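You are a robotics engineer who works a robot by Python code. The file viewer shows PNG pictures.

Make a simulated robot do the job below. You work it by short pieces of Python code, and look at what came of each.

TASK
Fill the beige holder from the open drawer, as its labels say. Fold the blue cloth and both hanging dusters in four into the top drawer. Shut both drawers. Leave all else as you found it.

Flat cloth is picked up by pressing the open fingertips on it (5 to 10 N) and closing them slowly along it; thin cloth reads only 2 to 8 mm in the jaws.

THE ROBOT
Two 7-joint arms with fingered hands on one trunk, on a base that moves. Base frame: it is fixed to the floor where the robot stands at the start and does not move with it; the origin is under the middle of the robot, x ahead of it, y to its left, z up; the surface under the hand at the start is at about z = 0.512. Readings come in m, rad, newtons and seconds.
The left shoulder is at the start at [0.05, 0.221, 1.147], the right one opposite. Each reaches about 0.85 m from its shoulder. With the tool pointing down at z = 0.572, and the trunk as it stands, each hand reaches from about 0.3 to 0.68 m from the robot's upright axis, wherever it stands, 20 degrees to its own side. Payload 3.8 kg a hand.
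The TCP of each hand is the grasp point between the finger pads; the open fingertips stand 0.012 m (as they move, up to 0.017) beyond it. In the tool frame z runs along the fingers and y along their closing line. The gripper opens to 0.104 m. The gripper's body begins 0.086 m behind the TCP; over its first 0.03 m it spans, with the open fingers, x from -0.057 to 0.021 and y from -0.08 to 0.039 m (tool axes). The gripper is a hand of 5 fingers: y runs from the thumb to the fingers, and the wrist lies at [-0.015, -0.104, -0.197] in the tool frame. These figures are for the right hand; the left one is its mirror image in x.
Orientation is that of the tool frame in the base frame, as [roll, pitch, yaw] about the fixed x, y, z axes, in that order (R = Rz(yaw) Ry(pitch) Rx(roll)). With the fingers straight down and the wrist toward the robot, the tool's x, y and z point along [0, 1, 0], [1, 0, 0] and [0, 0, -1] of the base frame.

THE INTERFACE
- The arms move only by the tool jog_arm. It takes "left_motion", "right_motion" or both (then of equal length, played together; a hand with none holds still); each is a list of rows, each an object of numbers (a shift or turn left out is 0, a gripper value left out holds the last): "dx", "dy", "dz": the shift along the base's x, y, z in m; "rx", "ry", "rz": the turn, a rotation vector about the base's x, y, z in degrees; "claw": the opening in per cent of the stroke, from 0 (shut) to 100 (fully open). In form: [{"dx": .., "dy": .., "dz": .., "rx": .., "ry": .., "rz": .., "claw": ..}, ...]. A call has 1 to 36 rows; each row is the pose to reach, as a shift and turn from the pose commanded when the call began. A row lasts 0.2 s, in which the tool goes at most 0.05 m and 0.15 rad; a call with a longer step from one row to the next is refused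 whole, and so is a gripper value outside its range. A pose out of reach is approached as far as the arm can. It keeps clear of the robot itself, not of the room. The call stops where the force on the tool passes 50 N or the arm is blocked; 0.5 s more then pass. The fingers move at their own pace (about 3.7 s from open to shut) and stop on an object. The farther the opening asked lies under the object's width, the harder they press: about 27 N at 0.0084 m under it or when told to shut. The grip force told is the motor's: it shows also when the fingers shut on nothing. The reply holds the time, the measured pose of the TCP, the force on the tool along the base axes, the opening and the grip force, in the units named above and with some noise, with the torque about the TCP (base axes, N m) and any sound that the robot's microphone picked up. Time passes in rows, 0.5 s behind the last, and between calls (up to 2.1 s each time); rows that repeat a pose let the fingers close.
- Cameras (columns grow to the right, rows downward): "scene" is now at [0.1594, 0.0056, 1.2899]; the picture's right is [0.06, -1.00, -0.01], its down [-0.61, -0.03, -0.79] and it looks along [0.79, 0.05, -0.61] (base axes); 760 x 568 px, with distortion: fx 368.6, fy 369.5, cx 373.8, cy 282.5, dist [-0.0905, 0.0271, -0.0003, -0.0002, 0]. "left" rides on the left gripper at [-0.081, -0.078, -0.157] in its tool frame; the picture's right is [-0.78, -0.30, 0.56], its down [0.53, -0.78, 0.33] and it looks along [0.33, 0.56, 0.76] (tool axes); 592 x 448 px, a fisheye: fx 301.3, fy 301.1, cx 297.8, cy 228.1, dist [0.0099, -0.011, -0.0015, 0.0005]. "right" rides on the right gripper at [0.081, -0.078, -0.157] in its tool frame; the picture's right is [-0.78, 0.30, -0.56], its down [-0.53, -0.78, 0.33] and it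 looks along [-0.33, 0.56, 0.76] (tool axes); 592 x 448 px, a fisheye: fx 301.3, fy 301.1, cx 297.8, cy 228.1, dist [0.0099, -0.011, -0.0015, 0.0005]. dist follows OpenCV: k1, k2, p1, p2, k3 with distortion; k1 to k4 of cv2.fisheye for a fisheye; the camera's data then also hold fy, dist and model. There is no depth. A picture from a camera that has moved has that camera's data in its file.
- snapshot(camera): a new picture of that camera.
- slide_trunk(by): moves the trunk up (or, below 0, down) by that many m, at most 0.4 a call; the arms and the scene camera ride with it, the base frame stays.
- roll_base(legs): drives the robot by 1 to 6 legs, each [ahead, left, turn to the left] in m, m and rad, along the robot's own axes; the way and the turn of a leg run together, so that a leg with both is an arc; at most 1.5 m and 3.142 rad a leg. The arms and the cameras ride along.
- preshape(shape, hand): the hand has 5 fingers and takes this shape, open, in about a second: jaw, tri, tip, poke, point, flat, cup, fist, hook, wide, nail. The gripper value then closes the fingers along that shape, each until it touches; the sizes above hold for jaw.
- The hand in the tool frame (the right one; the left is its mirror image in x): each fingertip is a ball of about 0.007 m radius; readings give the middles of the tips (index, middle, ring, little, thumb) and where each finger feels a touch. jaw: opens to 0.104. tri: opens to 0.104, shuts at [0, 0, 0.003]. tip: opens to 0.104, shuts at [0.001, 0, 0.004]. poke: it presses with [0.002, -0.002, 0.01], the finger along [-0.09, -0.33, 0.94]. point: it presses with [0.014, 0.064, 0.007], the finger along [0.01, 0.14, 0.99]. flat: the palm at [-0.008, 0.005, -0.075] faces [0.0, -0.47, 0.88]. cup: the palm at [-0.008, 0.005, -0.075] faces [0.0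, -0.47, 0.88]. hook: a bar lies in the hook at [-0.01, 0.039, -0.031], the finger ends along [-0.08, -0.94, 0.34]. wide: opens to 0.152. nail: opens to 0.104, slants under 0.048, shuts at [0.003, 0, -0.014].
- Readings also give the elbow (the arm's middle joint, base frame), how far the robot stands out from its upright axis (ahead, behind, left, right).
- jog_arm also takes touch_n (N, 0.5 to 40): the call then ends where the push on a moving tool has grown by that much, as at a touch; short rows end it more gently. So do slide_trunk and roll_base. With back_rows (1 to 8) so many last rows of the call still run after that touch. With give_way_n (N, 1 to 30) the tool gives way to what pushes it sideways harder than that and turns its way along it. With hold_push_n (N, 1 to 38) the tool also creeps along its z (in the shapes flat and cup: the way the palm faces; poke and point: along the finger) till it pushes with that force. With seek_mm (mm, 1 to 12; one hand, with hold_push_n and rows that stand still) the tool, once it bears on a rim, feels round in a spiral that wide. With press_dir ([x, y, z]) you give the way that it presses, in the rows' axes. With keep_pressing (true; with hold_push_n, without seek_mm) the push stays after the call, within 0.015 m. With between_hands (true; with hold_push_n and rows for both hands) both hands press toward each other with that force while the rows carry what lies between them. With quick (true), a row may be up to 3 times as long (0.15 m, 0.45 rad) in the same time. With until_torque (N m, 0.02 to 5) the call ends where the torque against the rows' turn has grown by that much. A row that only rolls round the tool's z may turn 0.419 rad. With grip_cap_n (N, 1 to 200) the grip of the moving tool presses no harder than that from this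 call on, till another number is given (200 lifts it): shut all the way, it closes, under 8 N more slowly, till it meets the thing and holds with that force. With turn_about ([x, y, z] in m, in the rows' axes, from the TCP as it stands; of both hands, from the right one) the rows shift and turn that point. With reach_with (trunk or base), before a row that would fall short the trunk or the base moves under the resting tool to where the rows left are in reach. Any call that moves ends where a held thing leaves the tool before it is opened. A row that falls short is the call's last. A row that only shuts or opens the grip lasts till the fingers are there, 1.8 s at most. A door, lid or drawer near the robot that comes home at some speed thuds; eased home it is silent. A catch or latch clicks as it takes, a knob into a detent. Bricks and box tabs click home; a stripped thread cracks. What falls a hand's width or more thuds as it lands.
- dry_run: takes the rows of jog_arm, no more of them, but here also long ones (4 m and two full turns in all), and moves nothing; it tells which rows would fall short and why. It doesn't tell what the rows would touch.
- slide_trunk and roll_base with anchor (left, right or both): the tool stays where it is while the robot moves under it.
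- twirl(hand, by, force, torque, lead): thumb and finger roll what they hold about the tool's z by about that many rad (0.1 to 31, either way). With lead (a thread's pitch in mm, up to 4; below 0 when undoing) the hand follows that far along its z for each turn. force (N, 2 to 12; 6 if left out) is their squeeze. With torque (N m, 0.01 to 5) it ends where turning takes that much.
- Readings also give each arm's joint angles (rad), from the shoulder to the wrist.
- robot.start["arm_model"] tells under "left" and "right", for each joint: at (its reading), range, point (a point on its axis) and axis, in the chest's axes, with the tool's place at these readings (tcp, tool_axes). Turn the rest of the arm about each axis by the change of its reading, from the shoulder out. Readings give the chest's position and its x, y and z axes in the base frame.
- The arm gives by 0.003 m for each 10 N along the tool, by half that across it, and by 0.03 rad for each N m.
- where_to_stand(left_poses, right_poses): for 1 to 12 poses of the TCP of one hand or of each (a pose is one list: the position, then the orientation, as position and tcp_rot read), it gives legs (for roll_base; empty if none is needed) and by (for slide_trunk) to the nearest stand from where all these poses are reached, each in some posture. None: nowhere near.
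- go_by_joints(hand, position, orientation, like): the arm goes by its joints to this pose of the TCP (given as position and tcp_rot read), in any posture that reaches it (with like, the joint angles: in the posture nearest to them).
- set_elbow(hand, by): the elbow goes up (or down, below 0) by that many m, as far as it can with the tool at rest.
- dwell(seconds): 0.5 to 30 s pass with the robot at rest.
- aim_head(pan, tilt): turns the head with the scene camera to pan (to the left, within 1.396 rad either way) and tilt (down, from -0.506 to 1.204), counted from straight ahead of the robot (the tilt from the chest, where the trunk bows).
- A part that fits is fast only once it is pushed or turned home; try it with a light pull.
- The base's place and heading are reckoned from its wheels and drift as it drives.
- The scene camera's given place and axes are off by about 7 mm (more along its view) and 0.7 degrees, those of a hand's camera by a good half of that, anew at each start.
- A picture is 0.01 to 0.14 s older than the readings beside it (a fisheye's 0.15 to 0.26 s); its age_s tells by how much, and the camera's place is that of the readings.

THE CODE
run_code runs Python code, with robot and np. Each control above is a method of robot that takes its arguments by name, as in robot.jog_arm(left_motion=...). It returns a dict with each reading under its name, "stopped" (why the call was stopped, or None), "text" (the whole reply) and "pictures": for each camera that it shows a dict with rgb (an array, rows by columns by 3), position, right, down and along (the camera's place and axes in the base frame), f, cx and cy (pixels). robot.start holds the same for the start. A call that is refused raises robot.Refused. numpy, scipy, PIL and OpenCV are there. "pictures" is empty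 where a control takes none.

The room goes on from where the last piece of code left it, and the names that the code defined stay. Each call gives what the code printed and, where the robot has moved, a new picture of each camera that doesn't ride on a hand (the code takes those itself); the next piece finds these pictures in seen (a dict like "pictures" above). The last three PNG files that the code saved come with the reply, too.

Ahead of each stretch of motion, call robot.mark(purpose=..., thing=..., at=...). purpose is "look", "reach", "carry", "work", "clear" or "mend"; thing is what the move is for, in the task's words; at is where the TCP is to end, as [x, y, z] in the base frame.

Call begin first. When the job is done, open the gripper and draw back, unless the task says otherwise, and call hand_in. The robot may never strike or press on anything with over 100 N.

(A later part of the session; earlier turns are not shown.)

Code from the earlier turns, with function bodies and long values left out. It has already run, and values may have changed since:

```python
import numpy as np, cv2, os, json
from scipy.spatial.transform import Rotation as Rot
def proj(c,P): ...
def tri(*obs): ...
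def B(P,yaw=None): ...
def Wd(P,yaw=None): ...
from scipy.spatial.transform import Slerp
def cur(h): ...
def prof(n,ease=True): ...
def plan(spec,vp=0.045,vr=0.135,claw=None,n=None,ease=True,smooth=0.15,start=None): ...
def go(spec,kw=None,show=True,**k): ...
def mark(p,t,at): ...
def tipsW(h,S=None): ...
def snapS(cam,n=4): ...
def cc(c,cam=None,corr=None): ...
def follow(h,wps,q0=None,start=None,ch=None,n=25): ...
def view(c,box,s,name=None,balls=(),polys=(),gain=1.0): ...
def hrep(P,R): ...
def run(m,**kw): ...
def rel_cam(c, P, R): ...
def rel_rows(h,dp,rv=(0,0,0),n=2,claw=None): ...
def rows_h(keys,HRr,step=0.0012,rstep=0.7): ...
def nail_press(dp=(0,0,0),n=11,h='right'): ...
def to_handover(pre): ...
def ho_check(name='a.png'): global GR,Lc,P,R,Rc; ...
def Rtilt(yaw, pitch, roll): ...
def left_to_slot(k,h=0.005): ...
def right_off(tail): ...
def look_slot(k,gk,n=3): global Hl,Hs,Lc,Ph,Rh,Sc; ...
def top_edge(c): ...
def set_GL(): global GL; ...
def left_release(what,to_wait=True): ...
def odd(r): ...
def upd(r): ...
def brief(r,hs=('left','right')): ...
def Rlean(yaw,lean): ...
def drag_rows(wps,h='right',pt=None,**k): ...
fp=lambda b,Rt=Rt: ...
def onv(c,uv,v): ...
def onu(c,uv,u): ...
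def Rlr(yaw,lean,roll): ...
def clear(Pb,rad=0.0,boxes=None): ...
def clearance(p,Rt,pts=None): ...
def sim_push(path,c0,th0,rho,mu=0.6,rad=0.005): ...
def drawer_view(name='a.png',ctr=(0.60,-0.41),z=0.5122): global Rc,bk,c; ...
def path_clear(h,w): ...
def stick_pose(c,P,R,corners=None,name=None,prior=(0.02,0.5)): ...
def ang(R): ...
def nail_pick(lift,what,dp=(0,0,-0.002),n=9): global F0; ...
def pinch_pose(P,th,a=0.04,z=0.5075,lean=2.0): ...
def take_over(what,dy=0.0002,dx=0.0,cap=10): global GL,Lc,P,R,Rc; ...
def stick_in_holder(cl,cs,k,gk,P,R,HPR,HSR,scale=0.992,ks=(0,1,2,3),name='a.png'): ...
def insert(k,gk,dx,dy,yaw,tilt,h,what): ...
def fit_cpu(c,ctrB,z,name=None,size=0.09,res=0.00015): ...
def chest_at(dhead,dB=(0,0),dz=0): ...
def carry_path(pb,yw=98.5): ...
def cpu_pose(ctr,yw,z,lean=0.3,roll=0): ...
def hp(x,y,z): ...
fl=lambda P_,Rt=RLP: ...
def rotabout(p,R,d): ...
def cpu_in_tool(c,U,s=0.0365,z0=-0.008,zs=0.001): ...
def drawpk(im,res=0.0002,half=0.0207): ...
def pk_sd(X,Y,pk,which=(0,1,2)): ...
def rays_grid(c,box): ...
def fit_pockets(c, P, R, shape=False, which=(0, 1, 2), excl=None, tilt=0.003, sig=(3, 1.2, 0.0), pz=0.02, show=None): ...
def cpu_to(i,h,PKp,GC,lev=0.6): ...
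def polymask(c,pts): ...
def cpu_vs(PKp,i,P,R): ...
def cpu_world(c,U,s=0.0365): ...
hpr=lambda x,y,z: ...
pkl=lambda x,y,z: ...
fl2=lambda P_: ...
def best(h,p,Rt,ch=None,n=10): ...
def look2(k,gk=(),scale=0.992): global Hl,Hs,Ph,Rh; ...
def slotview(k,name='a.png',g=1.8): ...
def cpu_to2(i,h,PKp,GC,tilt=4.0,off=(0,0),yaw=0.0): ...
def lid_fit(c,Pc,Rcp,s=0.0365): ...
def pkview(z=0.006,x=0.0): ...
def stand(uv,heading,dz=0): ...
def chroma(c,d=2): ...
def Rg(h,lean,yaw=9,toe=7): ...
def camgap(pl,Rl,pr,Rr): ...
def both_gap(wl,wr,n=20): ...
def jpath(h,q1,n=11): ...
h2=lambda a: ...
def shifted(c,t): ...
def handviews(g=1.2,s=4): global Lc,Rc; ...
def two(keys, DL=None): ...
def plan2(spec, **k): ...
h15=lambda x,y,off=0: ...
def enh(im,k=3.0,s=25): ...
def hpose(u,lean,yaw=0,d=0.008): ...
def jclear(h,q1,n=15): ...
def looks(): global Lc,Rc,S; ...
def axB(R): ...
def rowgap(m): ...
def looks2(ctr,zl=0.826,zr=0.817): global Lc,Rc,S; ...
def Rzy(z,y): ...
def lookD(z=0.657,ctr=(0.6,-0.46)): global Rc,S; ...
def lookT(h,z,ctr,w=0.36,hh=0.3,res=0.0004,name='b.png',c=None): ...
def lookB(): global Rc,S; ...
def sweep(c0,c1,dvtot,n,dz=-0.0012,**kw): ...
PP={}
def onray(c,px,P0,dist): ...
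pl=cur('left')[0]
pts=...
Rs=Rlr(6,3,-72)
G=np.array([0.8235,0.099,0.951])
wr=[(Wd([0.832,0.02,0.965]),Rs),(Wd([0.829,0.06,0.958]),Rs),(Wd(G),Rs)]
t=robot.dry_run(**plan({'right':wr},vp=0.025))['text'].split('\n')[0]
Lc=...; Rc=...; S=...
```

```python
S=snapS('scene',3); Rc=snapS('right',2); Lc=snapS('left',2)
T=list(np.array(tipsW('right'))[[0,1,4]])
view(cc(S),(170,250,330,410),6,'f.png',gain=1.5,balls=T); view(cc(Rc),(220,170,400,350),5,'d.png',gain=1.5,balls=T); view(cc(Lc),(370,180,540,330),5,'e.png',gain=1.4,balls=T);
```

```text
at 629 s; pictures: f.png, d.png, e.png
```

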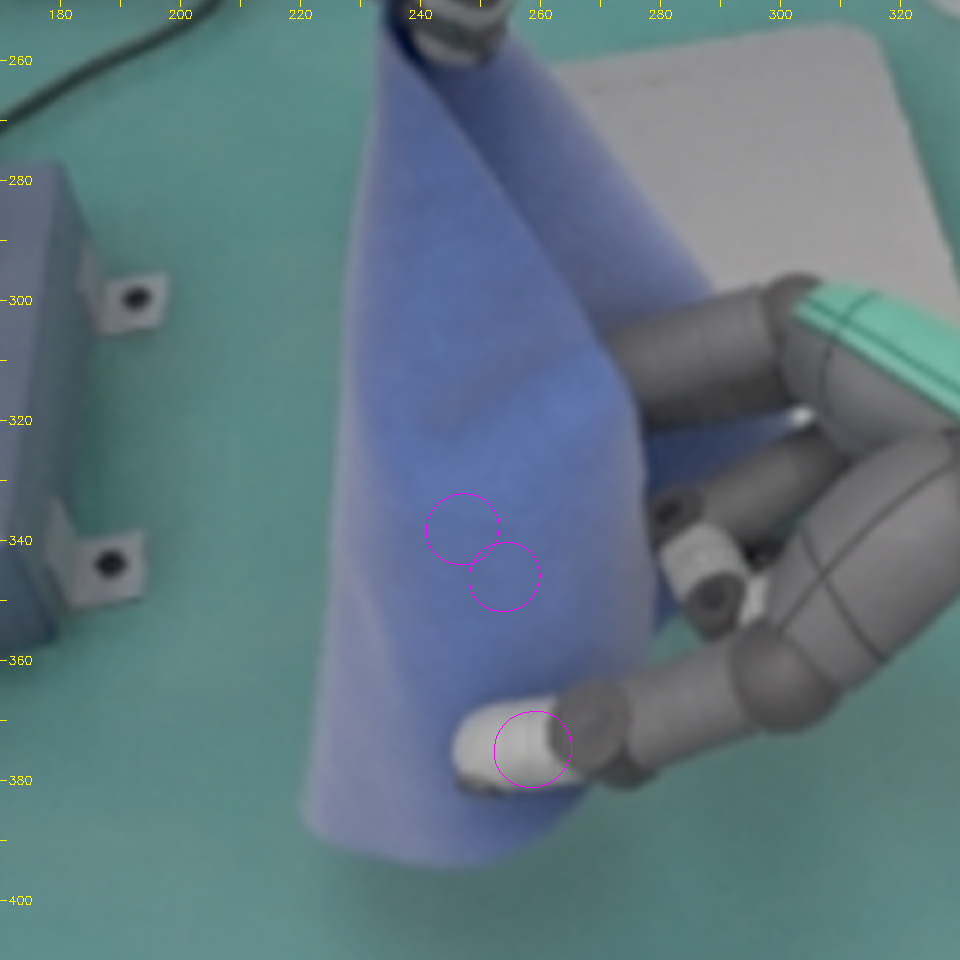

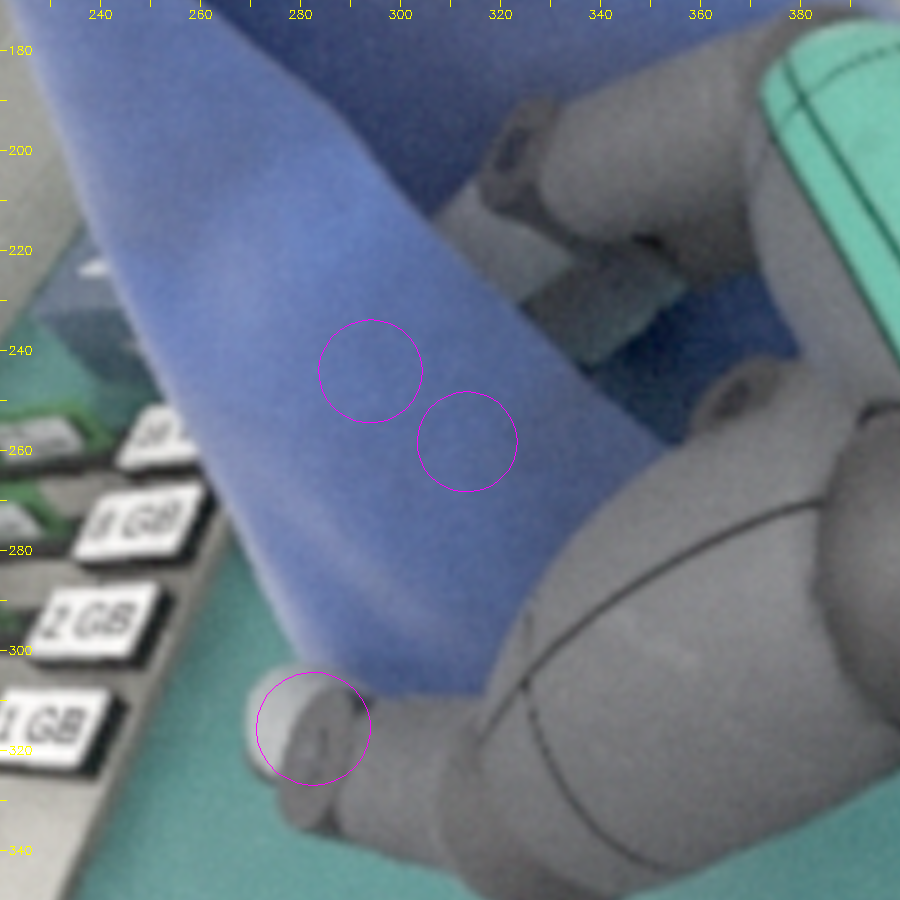

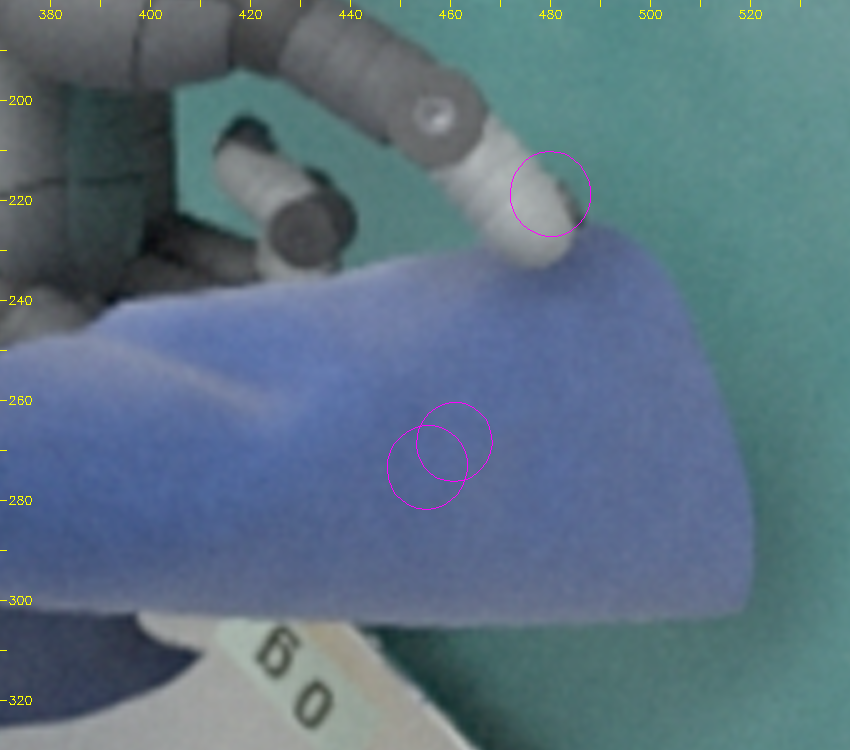

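```python
r=upd(robot.jog_arm(right_motion=[dict(claw=0.0),dict(claw=0.0)],grip_cap_n=14)); brief(r,('right','left'))
pl0,Rl0=cur('left'); pr0,Rr0=cur('right'); print(np.linalg.norm(pl0-pr0))
def Rb(h,lean=0,yaw=12,roll=22):
    s=1 if h=='right' else -1
    return Rlr(s*yaw,lean,-s*roll)
for yaw,roll in [(10,18),(12,22),(15,20),(15,25),(20,15)]:
    print(yaw,roll,camgap(Wd([0.88,0.11,1.03]),Rb('left',0,yaw,roll),Wd([0.88,-0.025,1.025]),Rb('right',0,yaw,roll)))
def swing(n=8,L=0.134):
    m0=B((pl0+pr0)/2); m1=np.array([0.895,0.045,1.02]); d0=B(pl0-pr0); d0/=np.linalg.norm(d0); d1=np.array([0,1,0.04]); d1=d1/np.linalg.norm(d1)
    wl=[];wr=[]
    for s in np.linspace(0,1,n+1)[1:]:
        om=np.arccos(d0@d1); d=(np.sin((1-s)*om)*d0+np.sin(s*om)*d1)/np.sin(om); m=m0+(m1-m0)*s
        wl.append((Wd(m+d*L/2),Rlr(-110+98*s,0,-32+54*min(1,s*1.25)))); wr.append((Wd(m-d*L/2),Rlr(6+6*s,3-3*s,-72+50*s)))
    return wl,wr
def sync(wl,wr,n):
    # rows for both hands from equally timed key poses
    out={}
    for h,w in (('left',wl),('right',wr)):
        p0,R0=cur(h); P=np.array([p0]+[a for a,b in w]); Rr=Rot.concatenate([R0]+[b for a,b in w]); k=np.arange(len(P)); sl=Slerp(k,Rr); rows=[]
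        for x in np.clip(prof(n,True)*(len(P)-1),0,len(P)-1):
            p=np.array([np.interp(x,k,P[:,j]) for j in range(3)])-p0; rv=np.degrees((sl(x)*R0.inv()).as_rotvec())
            rows.append(dict(zip(['dx','dy','dz','rx','ry','rz'],[round(float(z),5) for z in np.r_[p,rv]])))
        out[h+'_motion']=rows
    return out
m=sync(*swing(),22); print(robot.dry_run(**m)['text'].split('\n')[0],rowgap(m))
S=snapS('scene',3); view(cc(S),(170,230,370,430),5,'f.png',gain=1.5);
```

```text
t 631.6 stopped: None
  right B [0.8244 0.0995 0.9509] F [-0.9, -0.5, 0.5] [-1.05, -0.51, 0.49] w 0.0 gf 13.9 elb [ 0.6  -0.37  1.11] q [ 1.5   1.06 -1.89  2.15  2.15  0.22  0.42] touch None
  left B [0.8603 0.0846 1.0848] F [0.2, -0.7, 0.5] [0.35, -0.64, 0.66] w 0.0 gf 14.2 elb [0.65 0.5  1.2 ] q [ 1.9   0.79 -1.49  1.93  1.92 -0.92 -1.  ] touch None
0.13943335325523806
10 18 0.058
12 22 0.088
15 20 0.084
15 25 0.114
20 15 0.069
right hand would fall short: row 11, 12, 13, 14, 15, 16, 17, 18, 19, 20, 21, 22 (row 11: joint 3, 5 at its end (1 is at the shoulder); short by 0.01 m and 0.052 rad; another posture of the arm reaches the last pose; with reach_with the robot looks for a place from which the rows are in reach) [0.108, 0.106, 0.105, 0.105, 0.107, 0.109, 0.113, 0.117, 0.122, 0.128, 0.135, 0.138, 0.137, 0.137, 0.138, 0.14, 0.136, 0.127, 0.116, 0.102, 0.092, 0.087]
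at 632 s; pictures: scene, f.png
```

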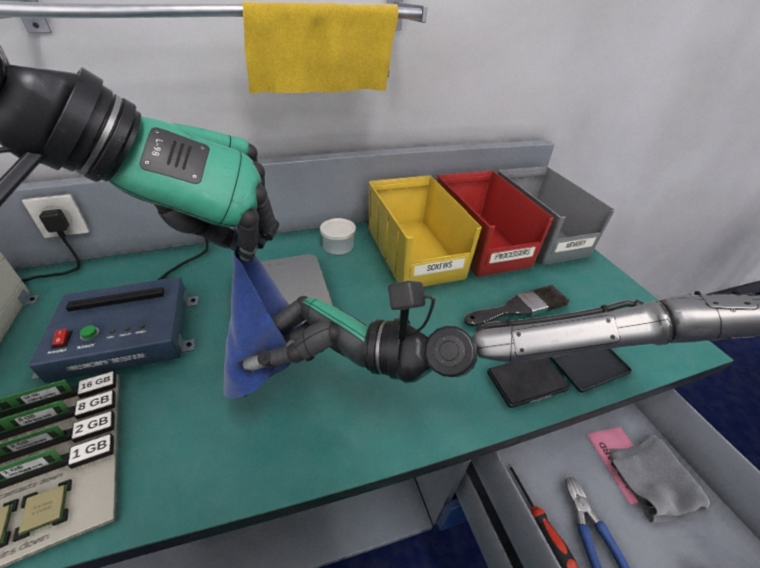

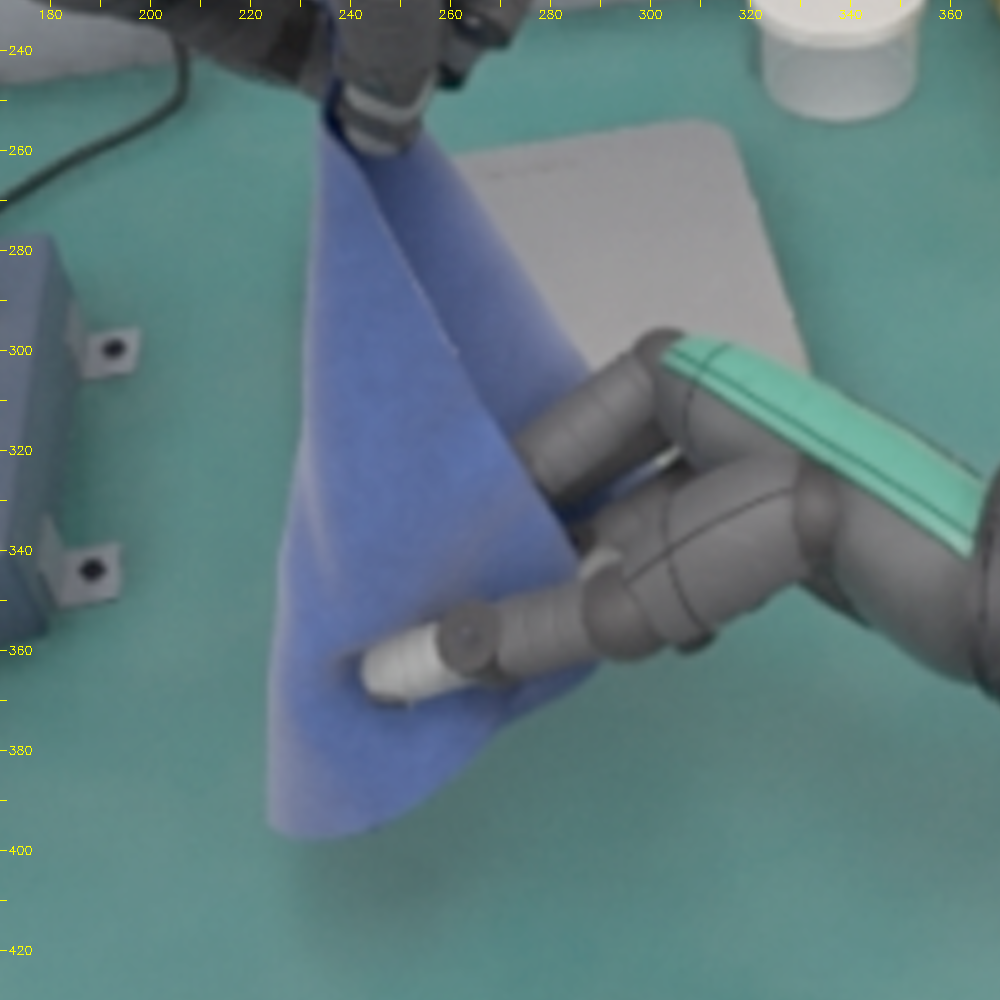

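```python
def swing(n=10,L=0.134,m1=(0.895,0.04,1.015),dl=0,dy=0,pw=1.0,dz=0.16):
    m0=B((pl0+pr0)/2); m1=np.array(m1); d0=B(pl0-pr0); d0/=np.linalg.norm(d0); d1=np.array([0,1,dz]); d1=d1/np.linalg.norm(d1)
    wl=[];wr=[]
    for s in np.linspace(0,1,n+1)[1:]:
        om=np.arccos(d0@d1); d=(np.sin((1-s)*om)*d0+np.sin(s*om)*d1)/np.sin(om); m=m0+(m1-m0)*s; b=np.sin(np.pi*min(1,s*1.3))
        wl.append((Wd(m+d*L/2),Rlr(-110+98*s,0,-32+54*min(1,s*1.25)))); wr.append((Wd(m-d*L/2),Rlr(6+6*s+dy*b,3-3*s+dl*b,-72+50*s**pw)))
    return wl,wr
for dl,dy,pw in [(0,0,1),(15,0,1),(-15,0,1),(0,20,1),(0,-20,1),(0,0,0.6),(0,0,1.8),(15,20,1),(-15,20,1),(-15,20,0.7)]:
    wl,wr=swing(dl=dl,dy=dy,pw=pw); m=sync(wl,wr,22); f=follow('right',wr,n=60)
    print(dl,dy,pw,f[0].round(2),round(f[1],3),robot.dry_run(**m)['text'].split('\n')[0][:90],min(rowgap(m)))
```

```text
0 0 1 [ 2.54  0.89 -2.47  2.03  1.7  -0.49  0.95] 0.051 right hand would fall short: row 11, 12, 13, 14, 15, 16, 17, 18, 19, 20, 21, 22 (row 11: j 0.087
15 0 1 [ 2.53  0.89 -2.47  2.03  1.69 -0.49  0.95] 0.055 right hand would fall short: row 13, 14, 15, 16, 17, 18, 19, 20, 21, 22 (row 13: joint 3,  0.087
-15 0 1 [ 2.55  0.88 -2.49  2.03  1.71 -0.48  0.94] 0.0 every row is in reach 0.081
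0 20 1 [ 1.62  1.1  -1.41  2.03  1.36 -0.96  0.92] 0.0 every row is in reach 0.087
0 -20 1 [ 2.53  0.89 -2.46  2.03  1.69 -0.49  0.95] 0.064 right hand would fall short: row 7, 8, 9, 10, 11, 12, 13, 14, 15, 16, 17, 18, 19, 20, 21,  0.087
0 0 0.6 [ 2.54  0.89 -2.47  2.03  1.69 -0.49  0.95] 0.068 right hand would fall short: row 7, 8, 9, 10, 11, 12, 13, 14, 15, 16, 17, 18, 19, 20, 21,  0.081
0 0 1.8 [ 2.17  1.06 -2.03  2.03  1.51 -0.73  0.96] 0.0 every row is in reach 0.087
15 20 1 [ 1.34  1.05 -1.09  2.03  1.29 -1.08  0.88] 0.0 every row is in reach 0.087
-15 20 1 [ 1.92  1.1  -1.75  2.03  1.44 -0.84  0.94] 0.0 every row is in reach 0.08
-15 20 0.7 [ 2.38  0.98 -2.28  2.03  1.59 -0.61  0.96] 0.0 every row is in reach 0.062
at 632 s; pictures: scene
```

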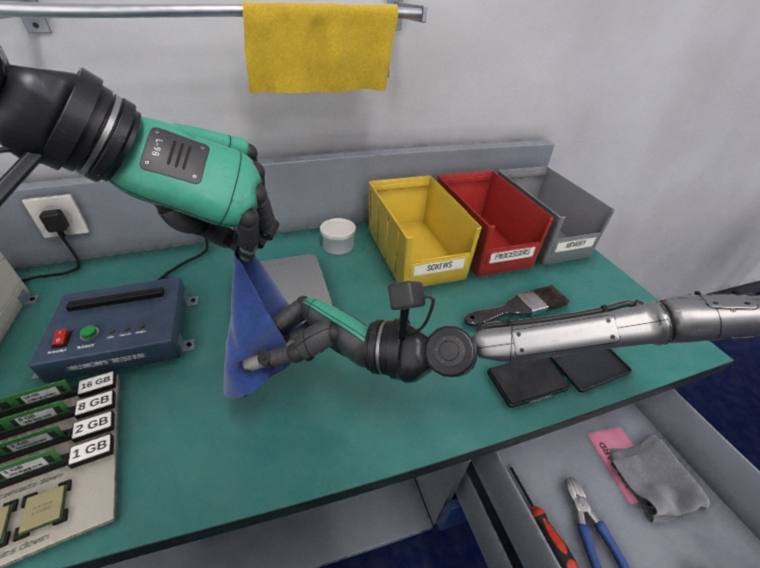

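```python
wl,wr=swing(dl=10,dy=20,pw=1.2,m1=(0.895,0.04,1.025)); m=sync(wl,wr,24)
t=robot.dry_run(**m)['text'].split('\n')[0]; print(t,min(rowgap(m)))
if t.startswith('every'):
    mark('work','blue cloth',wr[-1][0]); run(m)
```

```text
every row is in reach 0.087
t 637.8 stopped: None
  left B [0.8945 0.1067 1.0356] F [-0.2, -0.5, -0.1]  w 0.0 gf 14.3 elb [0.64 0.5  1.24] q [ 2.12  0.78 -1.87  1.97  1.44 -0.83  1.22] touch None
  right B [ 0.8946 -0.0256  1.0144] F [-1.0, -0.4, -0.5]  w 0.0 gf 14.7 elb [ 0.6  -0.37  1.12] q [ 1.39  1.05 -1.1   2.03  1.32 -1.11  0.88] touch None
at 638 s; pictures: scene
```

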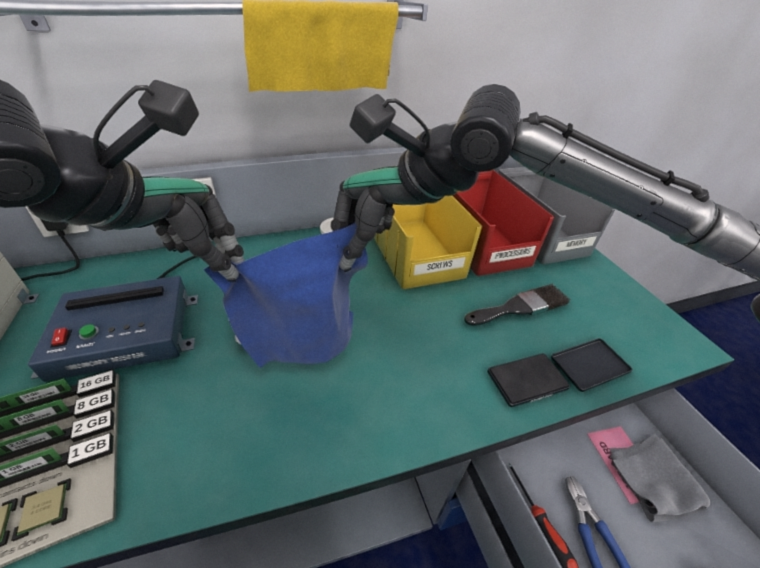

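```python
looks2(None); view(cc(S),(170,210,400,420),5,'f.png',gain=1.4);
```

```text
at 639 s; pictures: a.png, f.png
```

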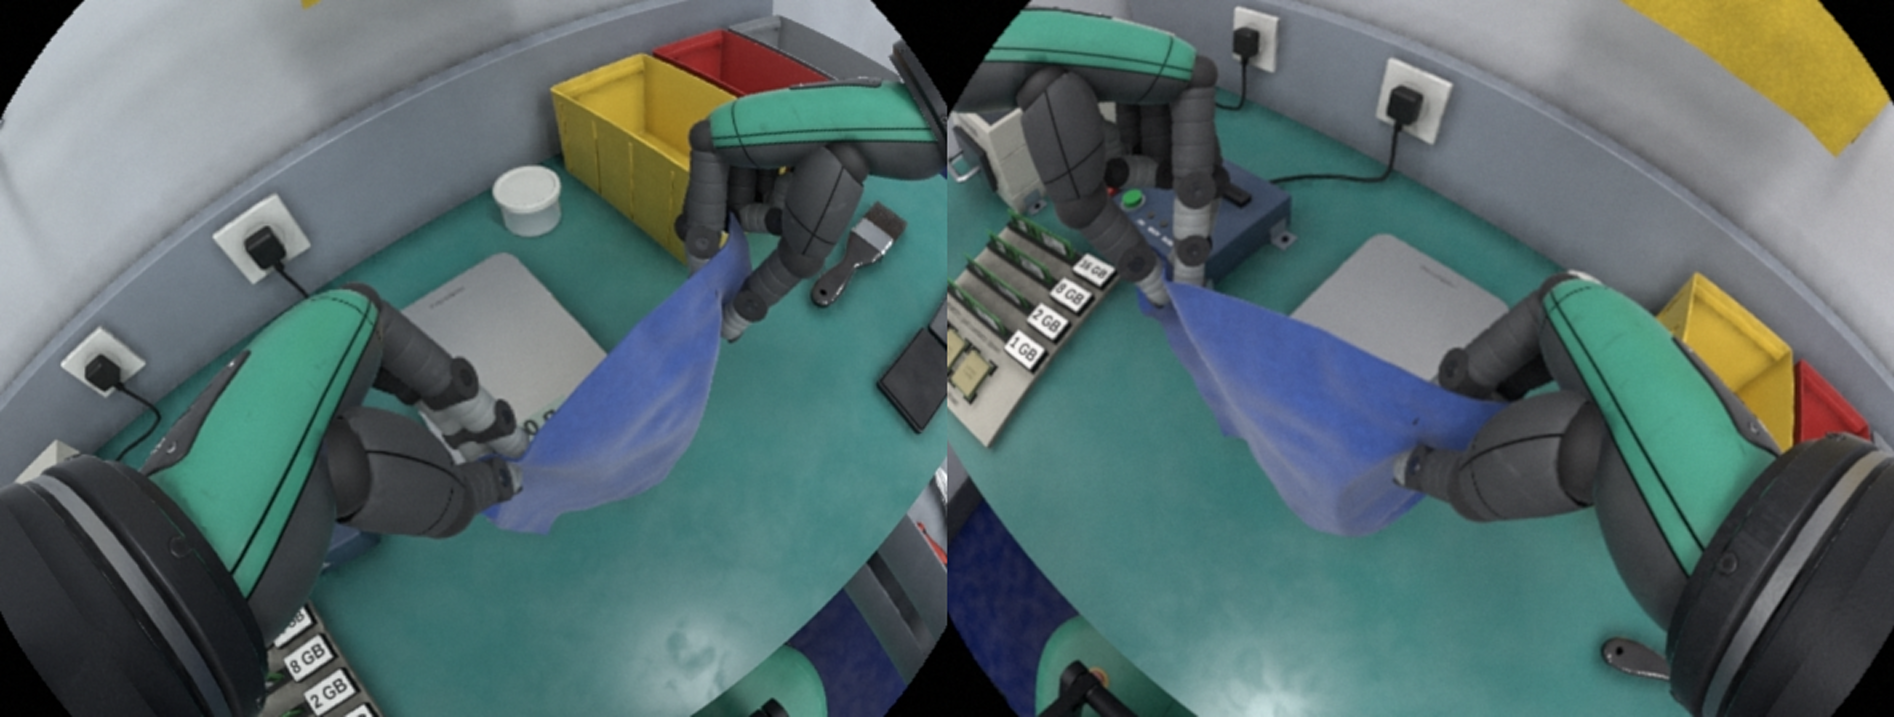

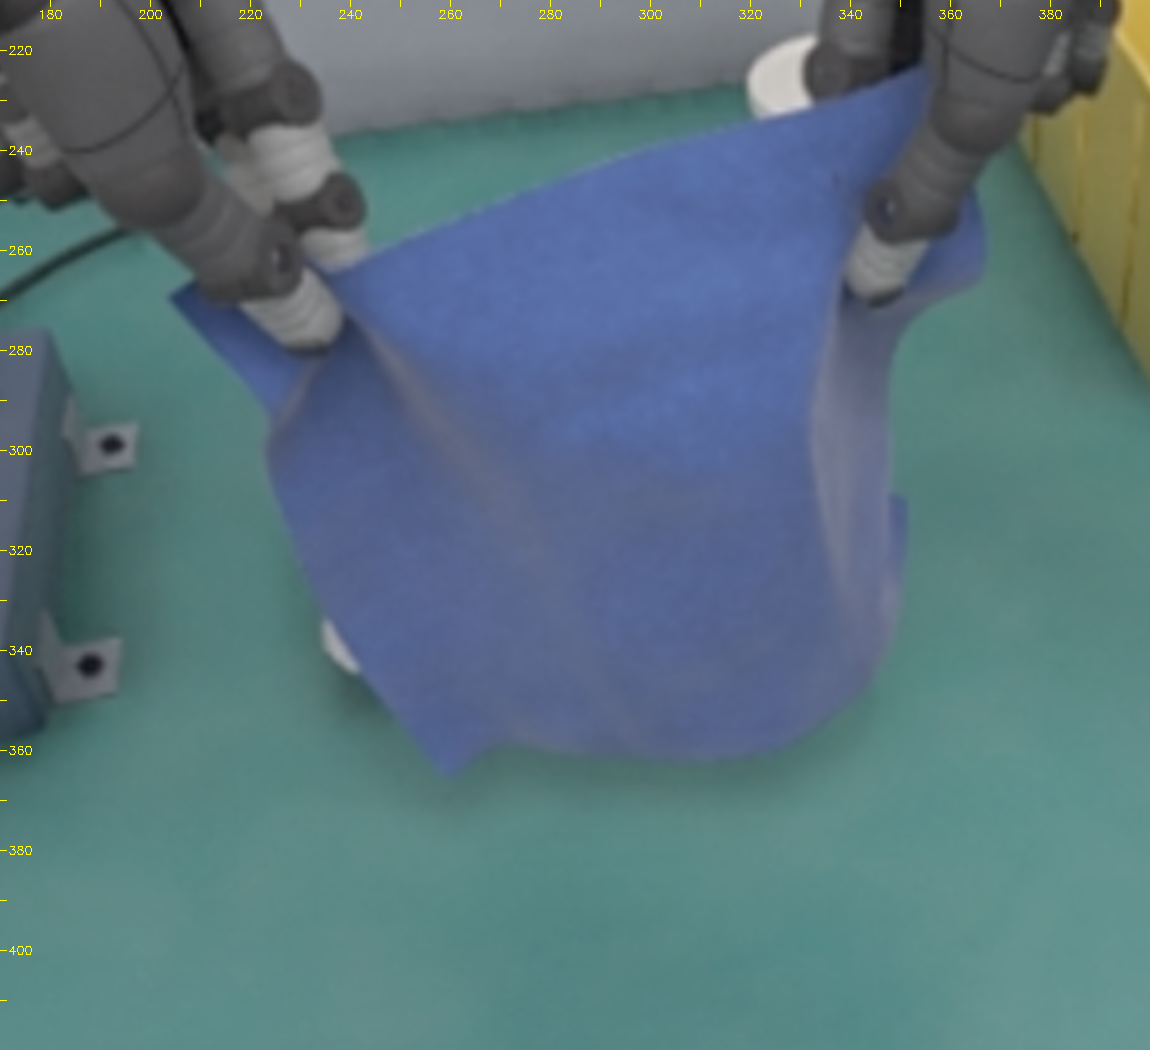

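```python
import inspect
looks2(None)
print(cur('left'),cur('right'))
```

```text
(array([0.8582, 0.2739, 1.0356]), Rotation.from_matrix(array([[ 0.0193,  0.9998, -0.0072],
                            [ 0.927 , -0.0206, -0.3746],
                            [-0.3746,  0.0005, -0.9272]]))) (array([0.8833, 0.144 , 1.0144]), Rotation.from_matrix(array([[-0.361 ,  0.9206, -0.1493],
                            [ 0.8556,  0.3906,  0.3396],
                            [ 0.3709, -0.0052, -0.9287]])))
at 639 s; pictures: a.png
```

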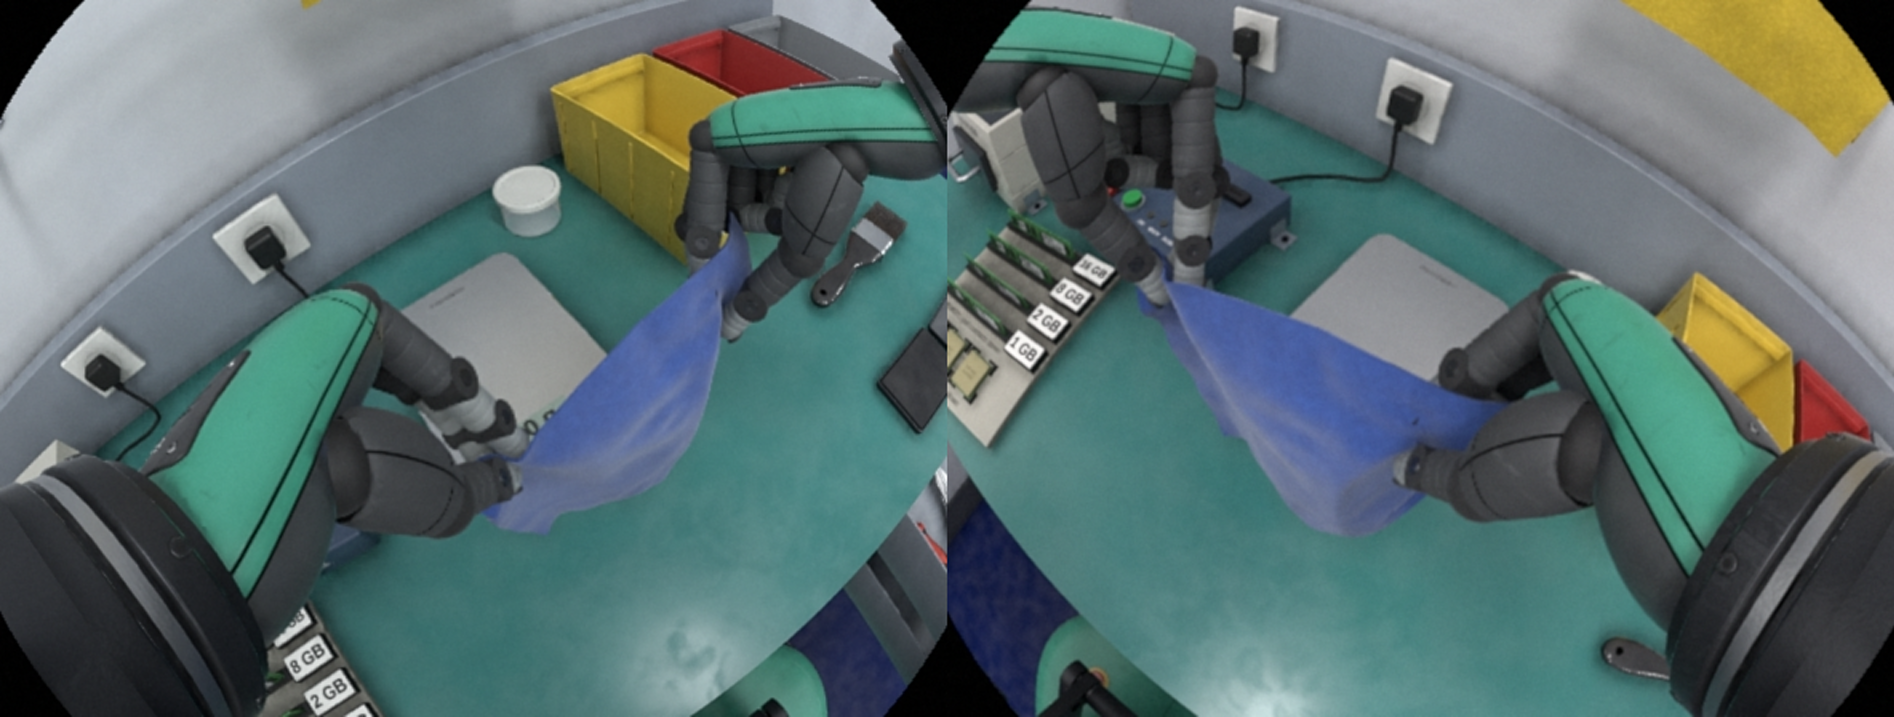

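```python
view(S,(150,100,650,480),3,'b.png')
DLb=B(cur('left')[0])-B(cur('right')[0]); print(DLb)
```

```text
[-0.0001  0.1323  0.0212]
at 639 s; pictures: b.png
```

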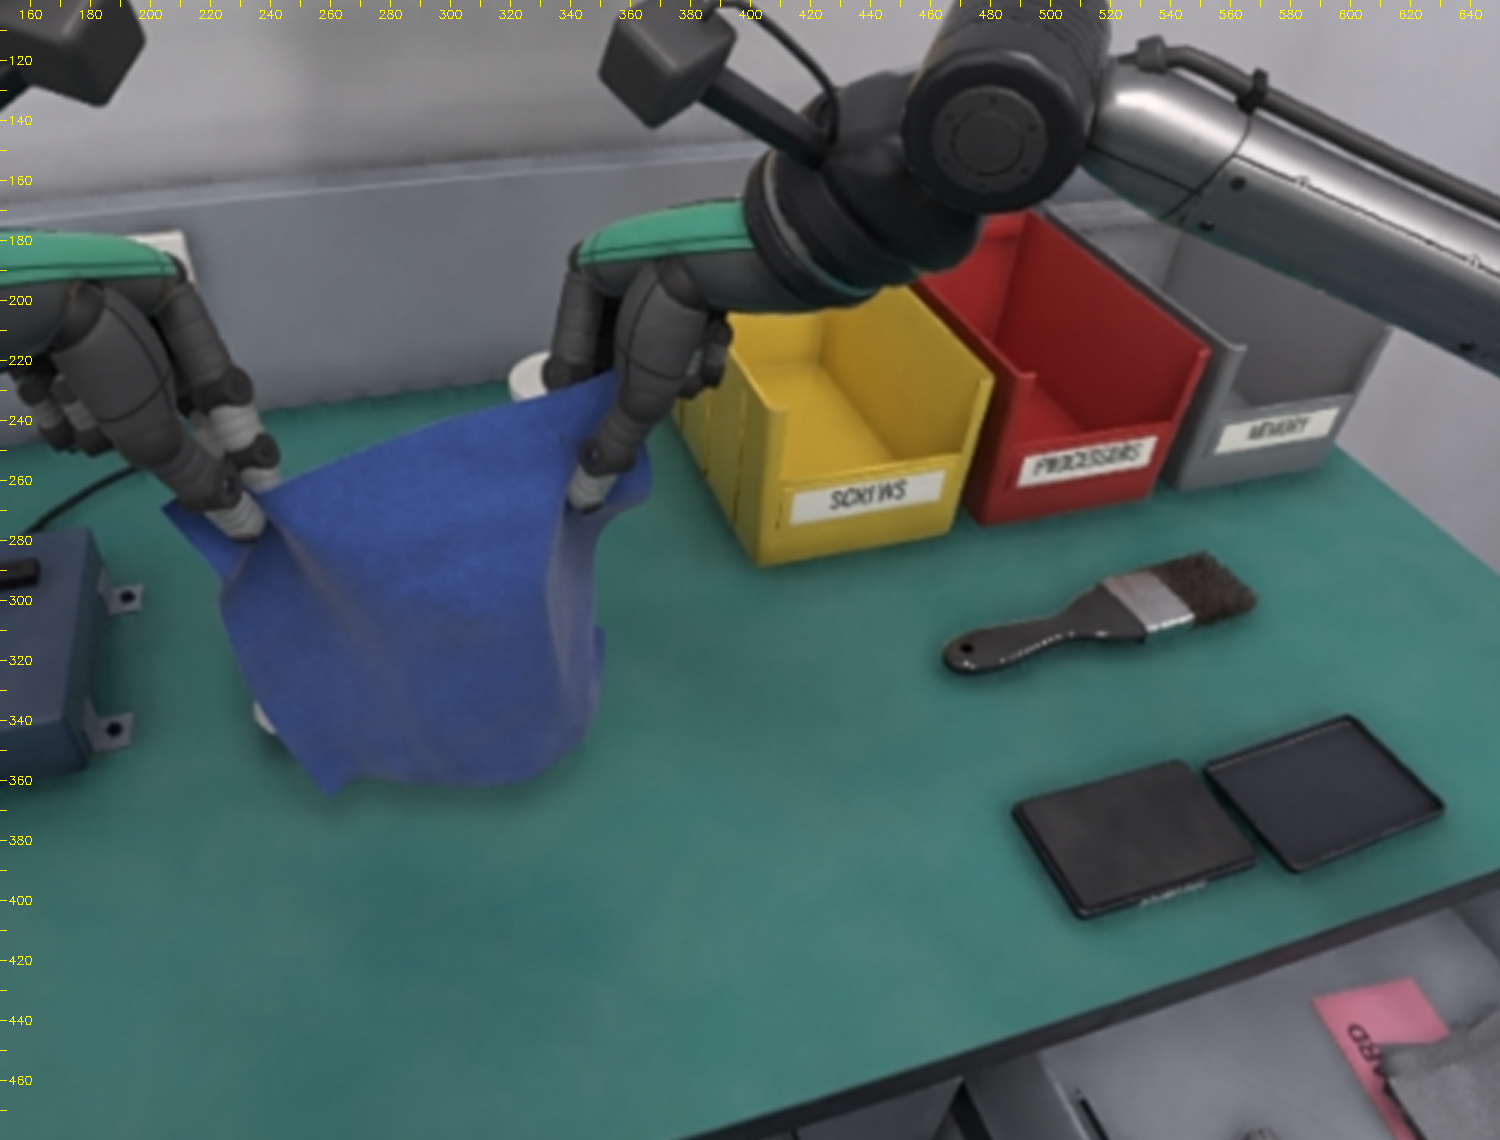

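```python
def kb(keys):
    wl=[];wr=[]
    for (u,z,lean,du,dz) in keys:
        b=np.array([u,-0.0256,z]); wr.append((Wd(b),Rb('right',lean))); wl.append((Wd(b+[du,0.133,dz]),Rb('left',lean)))
    return wl,wr
k1=[(0.892,0.985,0,0,0.021),(0.868,0.958,0,0,0.021),(0.835,0.935,0,0,0.021),(0.80,0.915,0,0,0.021),(0.775,0.90,0,0,0.021)]
wl,wr=kb(k1); m=sync(wl,wr,12); print(robot.dry_run(**m)['text']); print(np.round(rowgap(m),3))
k2=k1+[(0.78,0.885,-6,0.003,0.02),(0.80,0.87,-14,0.008,0.016),(0.82,0.855,-22,0.012,0.011),(0.835,0.843,-28,0.015,0.006)]
wl,wr=kb(k2); m2=sync(wl,wr,20); print(robot.dry_run(**m2)['text']); print(np.round(rowgap(m2),3))
```

```text
every row is in reach
left fingertips at the last pose, as now bent (base frame): [[0.742, 0.243, 0.92], [0.742, 0.257, 0.914], [0.737, 0.299, 0.972], [0.736, 0.313, 0.973], [0.733, 0.251, 0.917]]
right fingertips at the last pose, as now bent (base frame): [[0.764, 0.131, 0.9], [0.769, 0.116, 0.892], [0.781, 0.076, 0.952], [0.785, 0.064, 0.951], [0.758, 0.12, 0.896]]
[0.087 0.087 0.088 0.088 0.088 0.088 0.088 0.088 0.088 0.088 0.088 0.088]
every row is in reach
left fingertips at the last pose, as now bent (base frame): [[0.815, 0.257, 0.848], [0.812, 0.271, 0.843], [0.835, 0.313, 0.896], [0.835, 0.326, 0.897], [0.805, 0.265, 0.849]]
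right fingertips at the last pose, as now bent (base frame): [[0.822, 0.142, 0.842], [0.825, 0.126, 0.835], [0.863, 0.097, 0.891], [0.866, 0.084, 0.89], [0.816, 0.131, 0.843]]
[0.087 0.088 0.088 0.088 0.088 0.088 0.088 0.088 0.088 0.088 0.087 0.083 0.079 0.074 0.069 0.063 0.058 0.054 0.051 0.05 ]
at 639 s; pictures: scene
```

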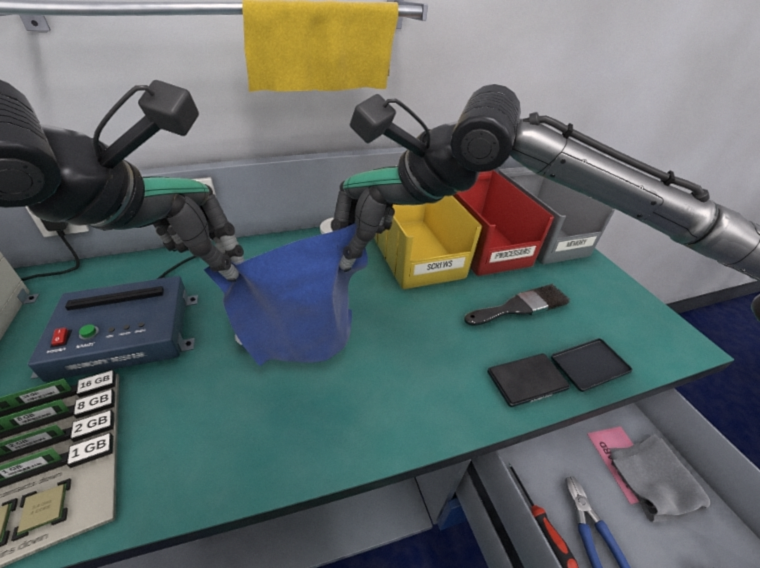

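```python
wl,wr=kb(k1); mark('work','blue cloth',wr[-1][0]); m=sync(wl,wr,14); r=run(m)
looks2(None); view(S,(100,150,500,500),3.5,'b.png')
```

```text
t 642.2 stopped: None
  left B [0.7749 0.1071 0.9213] F [0.5, -0.4, -0.5]  w 0.0 gf 13.8 elb [0.63 0.52 1.19] q [ 1.93  0.92 -2.    2.4   0.79 -0.86  1.72] touch None
  right B [ 0.7748 -0.0253  0.9003] F [-0.8, -0.8, -0.3]  w 0.0 gf 14.2 elb [ 0.52 -0.41  1.11] q [ 1.06  1.34 -1.22  2.44  0.9  -0.84  1.16] touch None
at 642 s; pictures: scene, a.png, b.png
```

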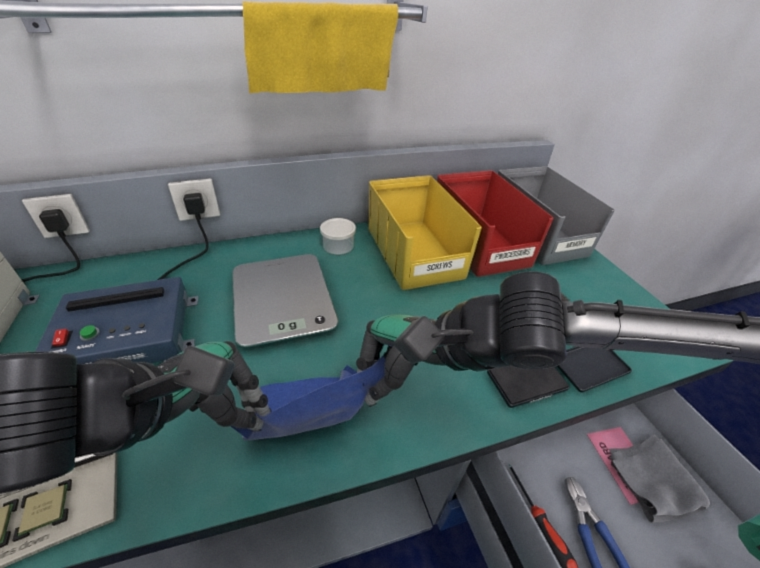

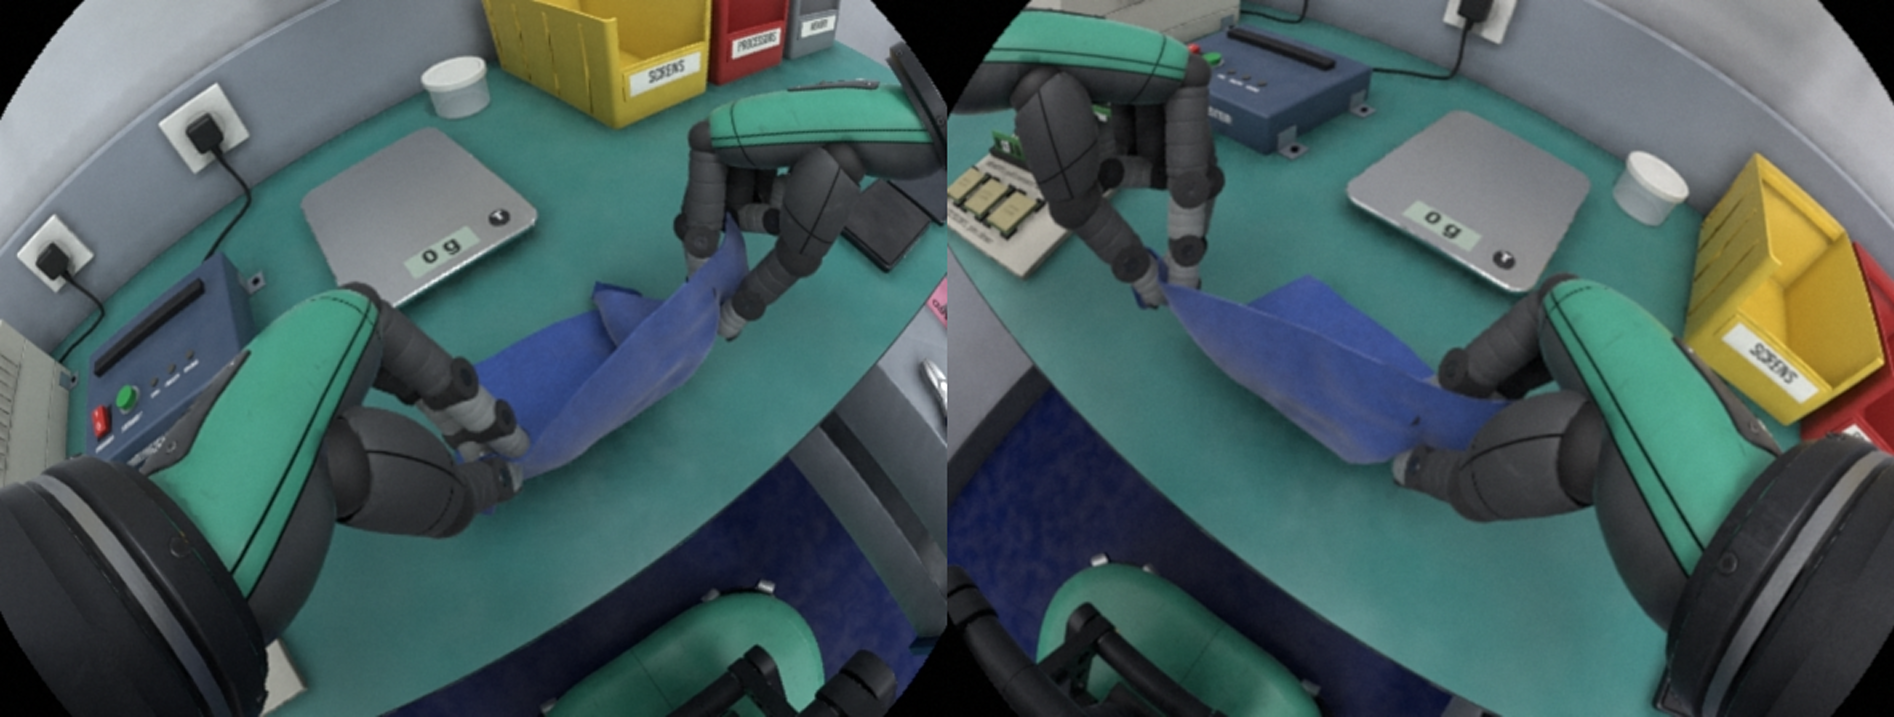

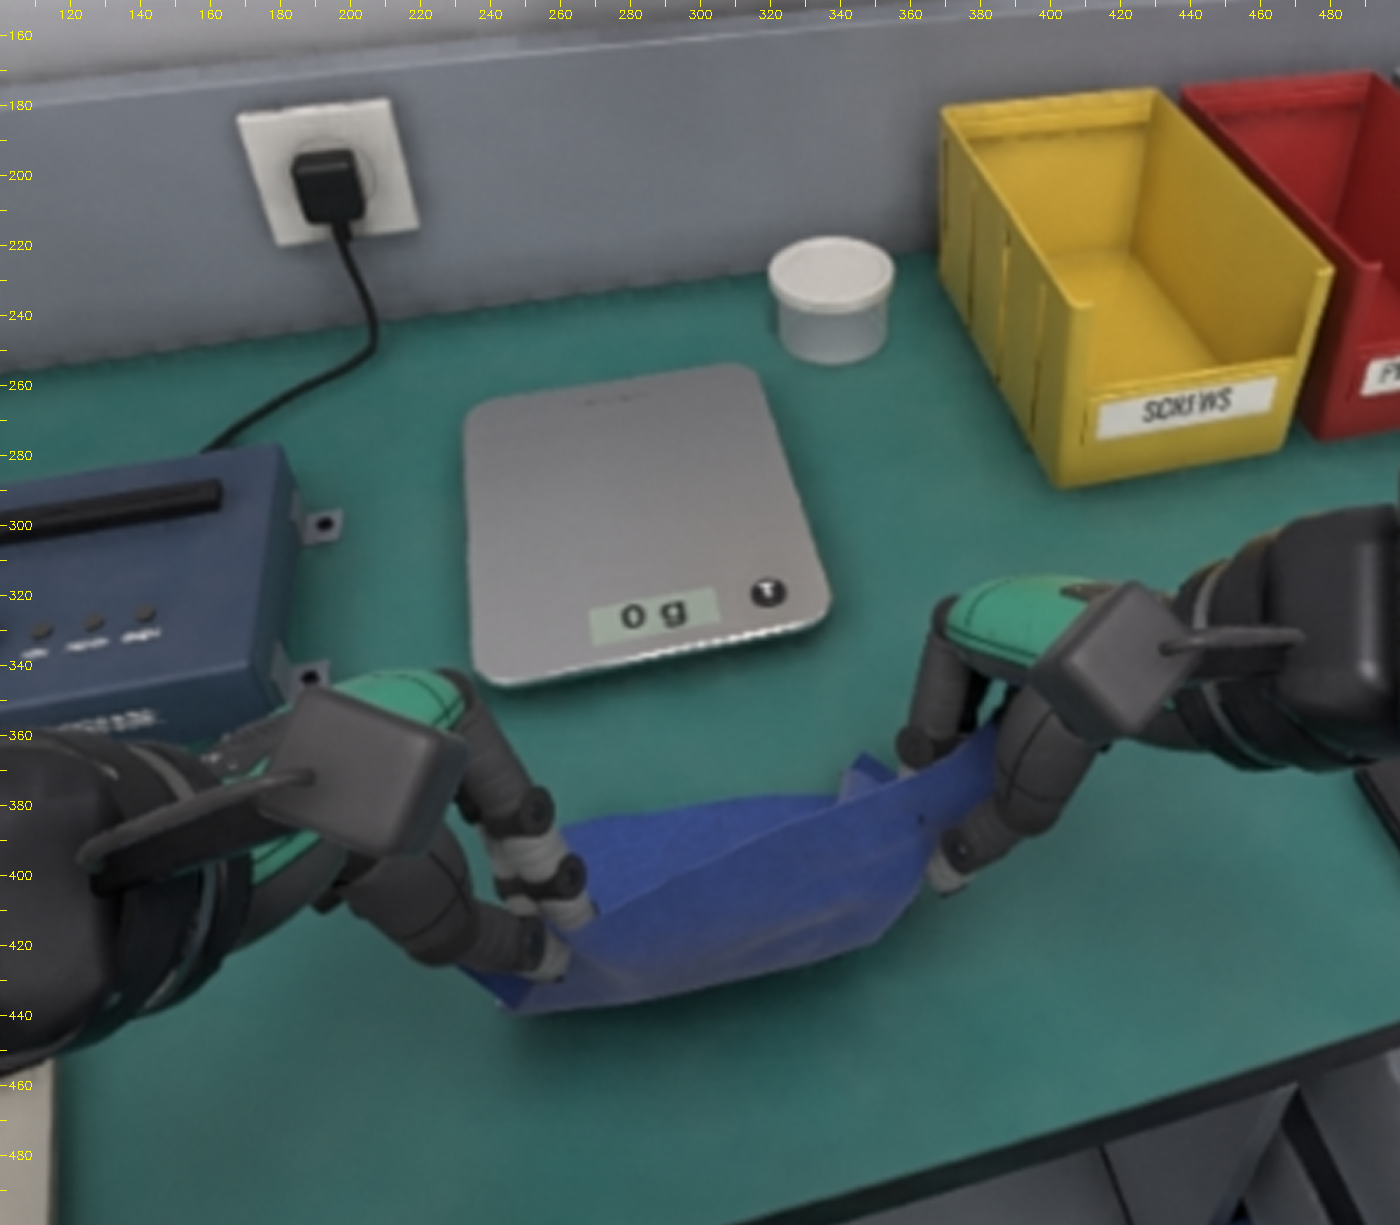

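```python
view(cc(Lc),(270,110,500,340),6,'a.png',gain=1.3); view(cc(Rc),(100,130,360,320),6,'b.png',gain=1.3)
lookT('left',0.824,(0.83,0.04),0.34,0.26,0.0003,'c.png',c=Lc)
```

```text
at 642 s; pictures: a.png, b.png, c.png
```

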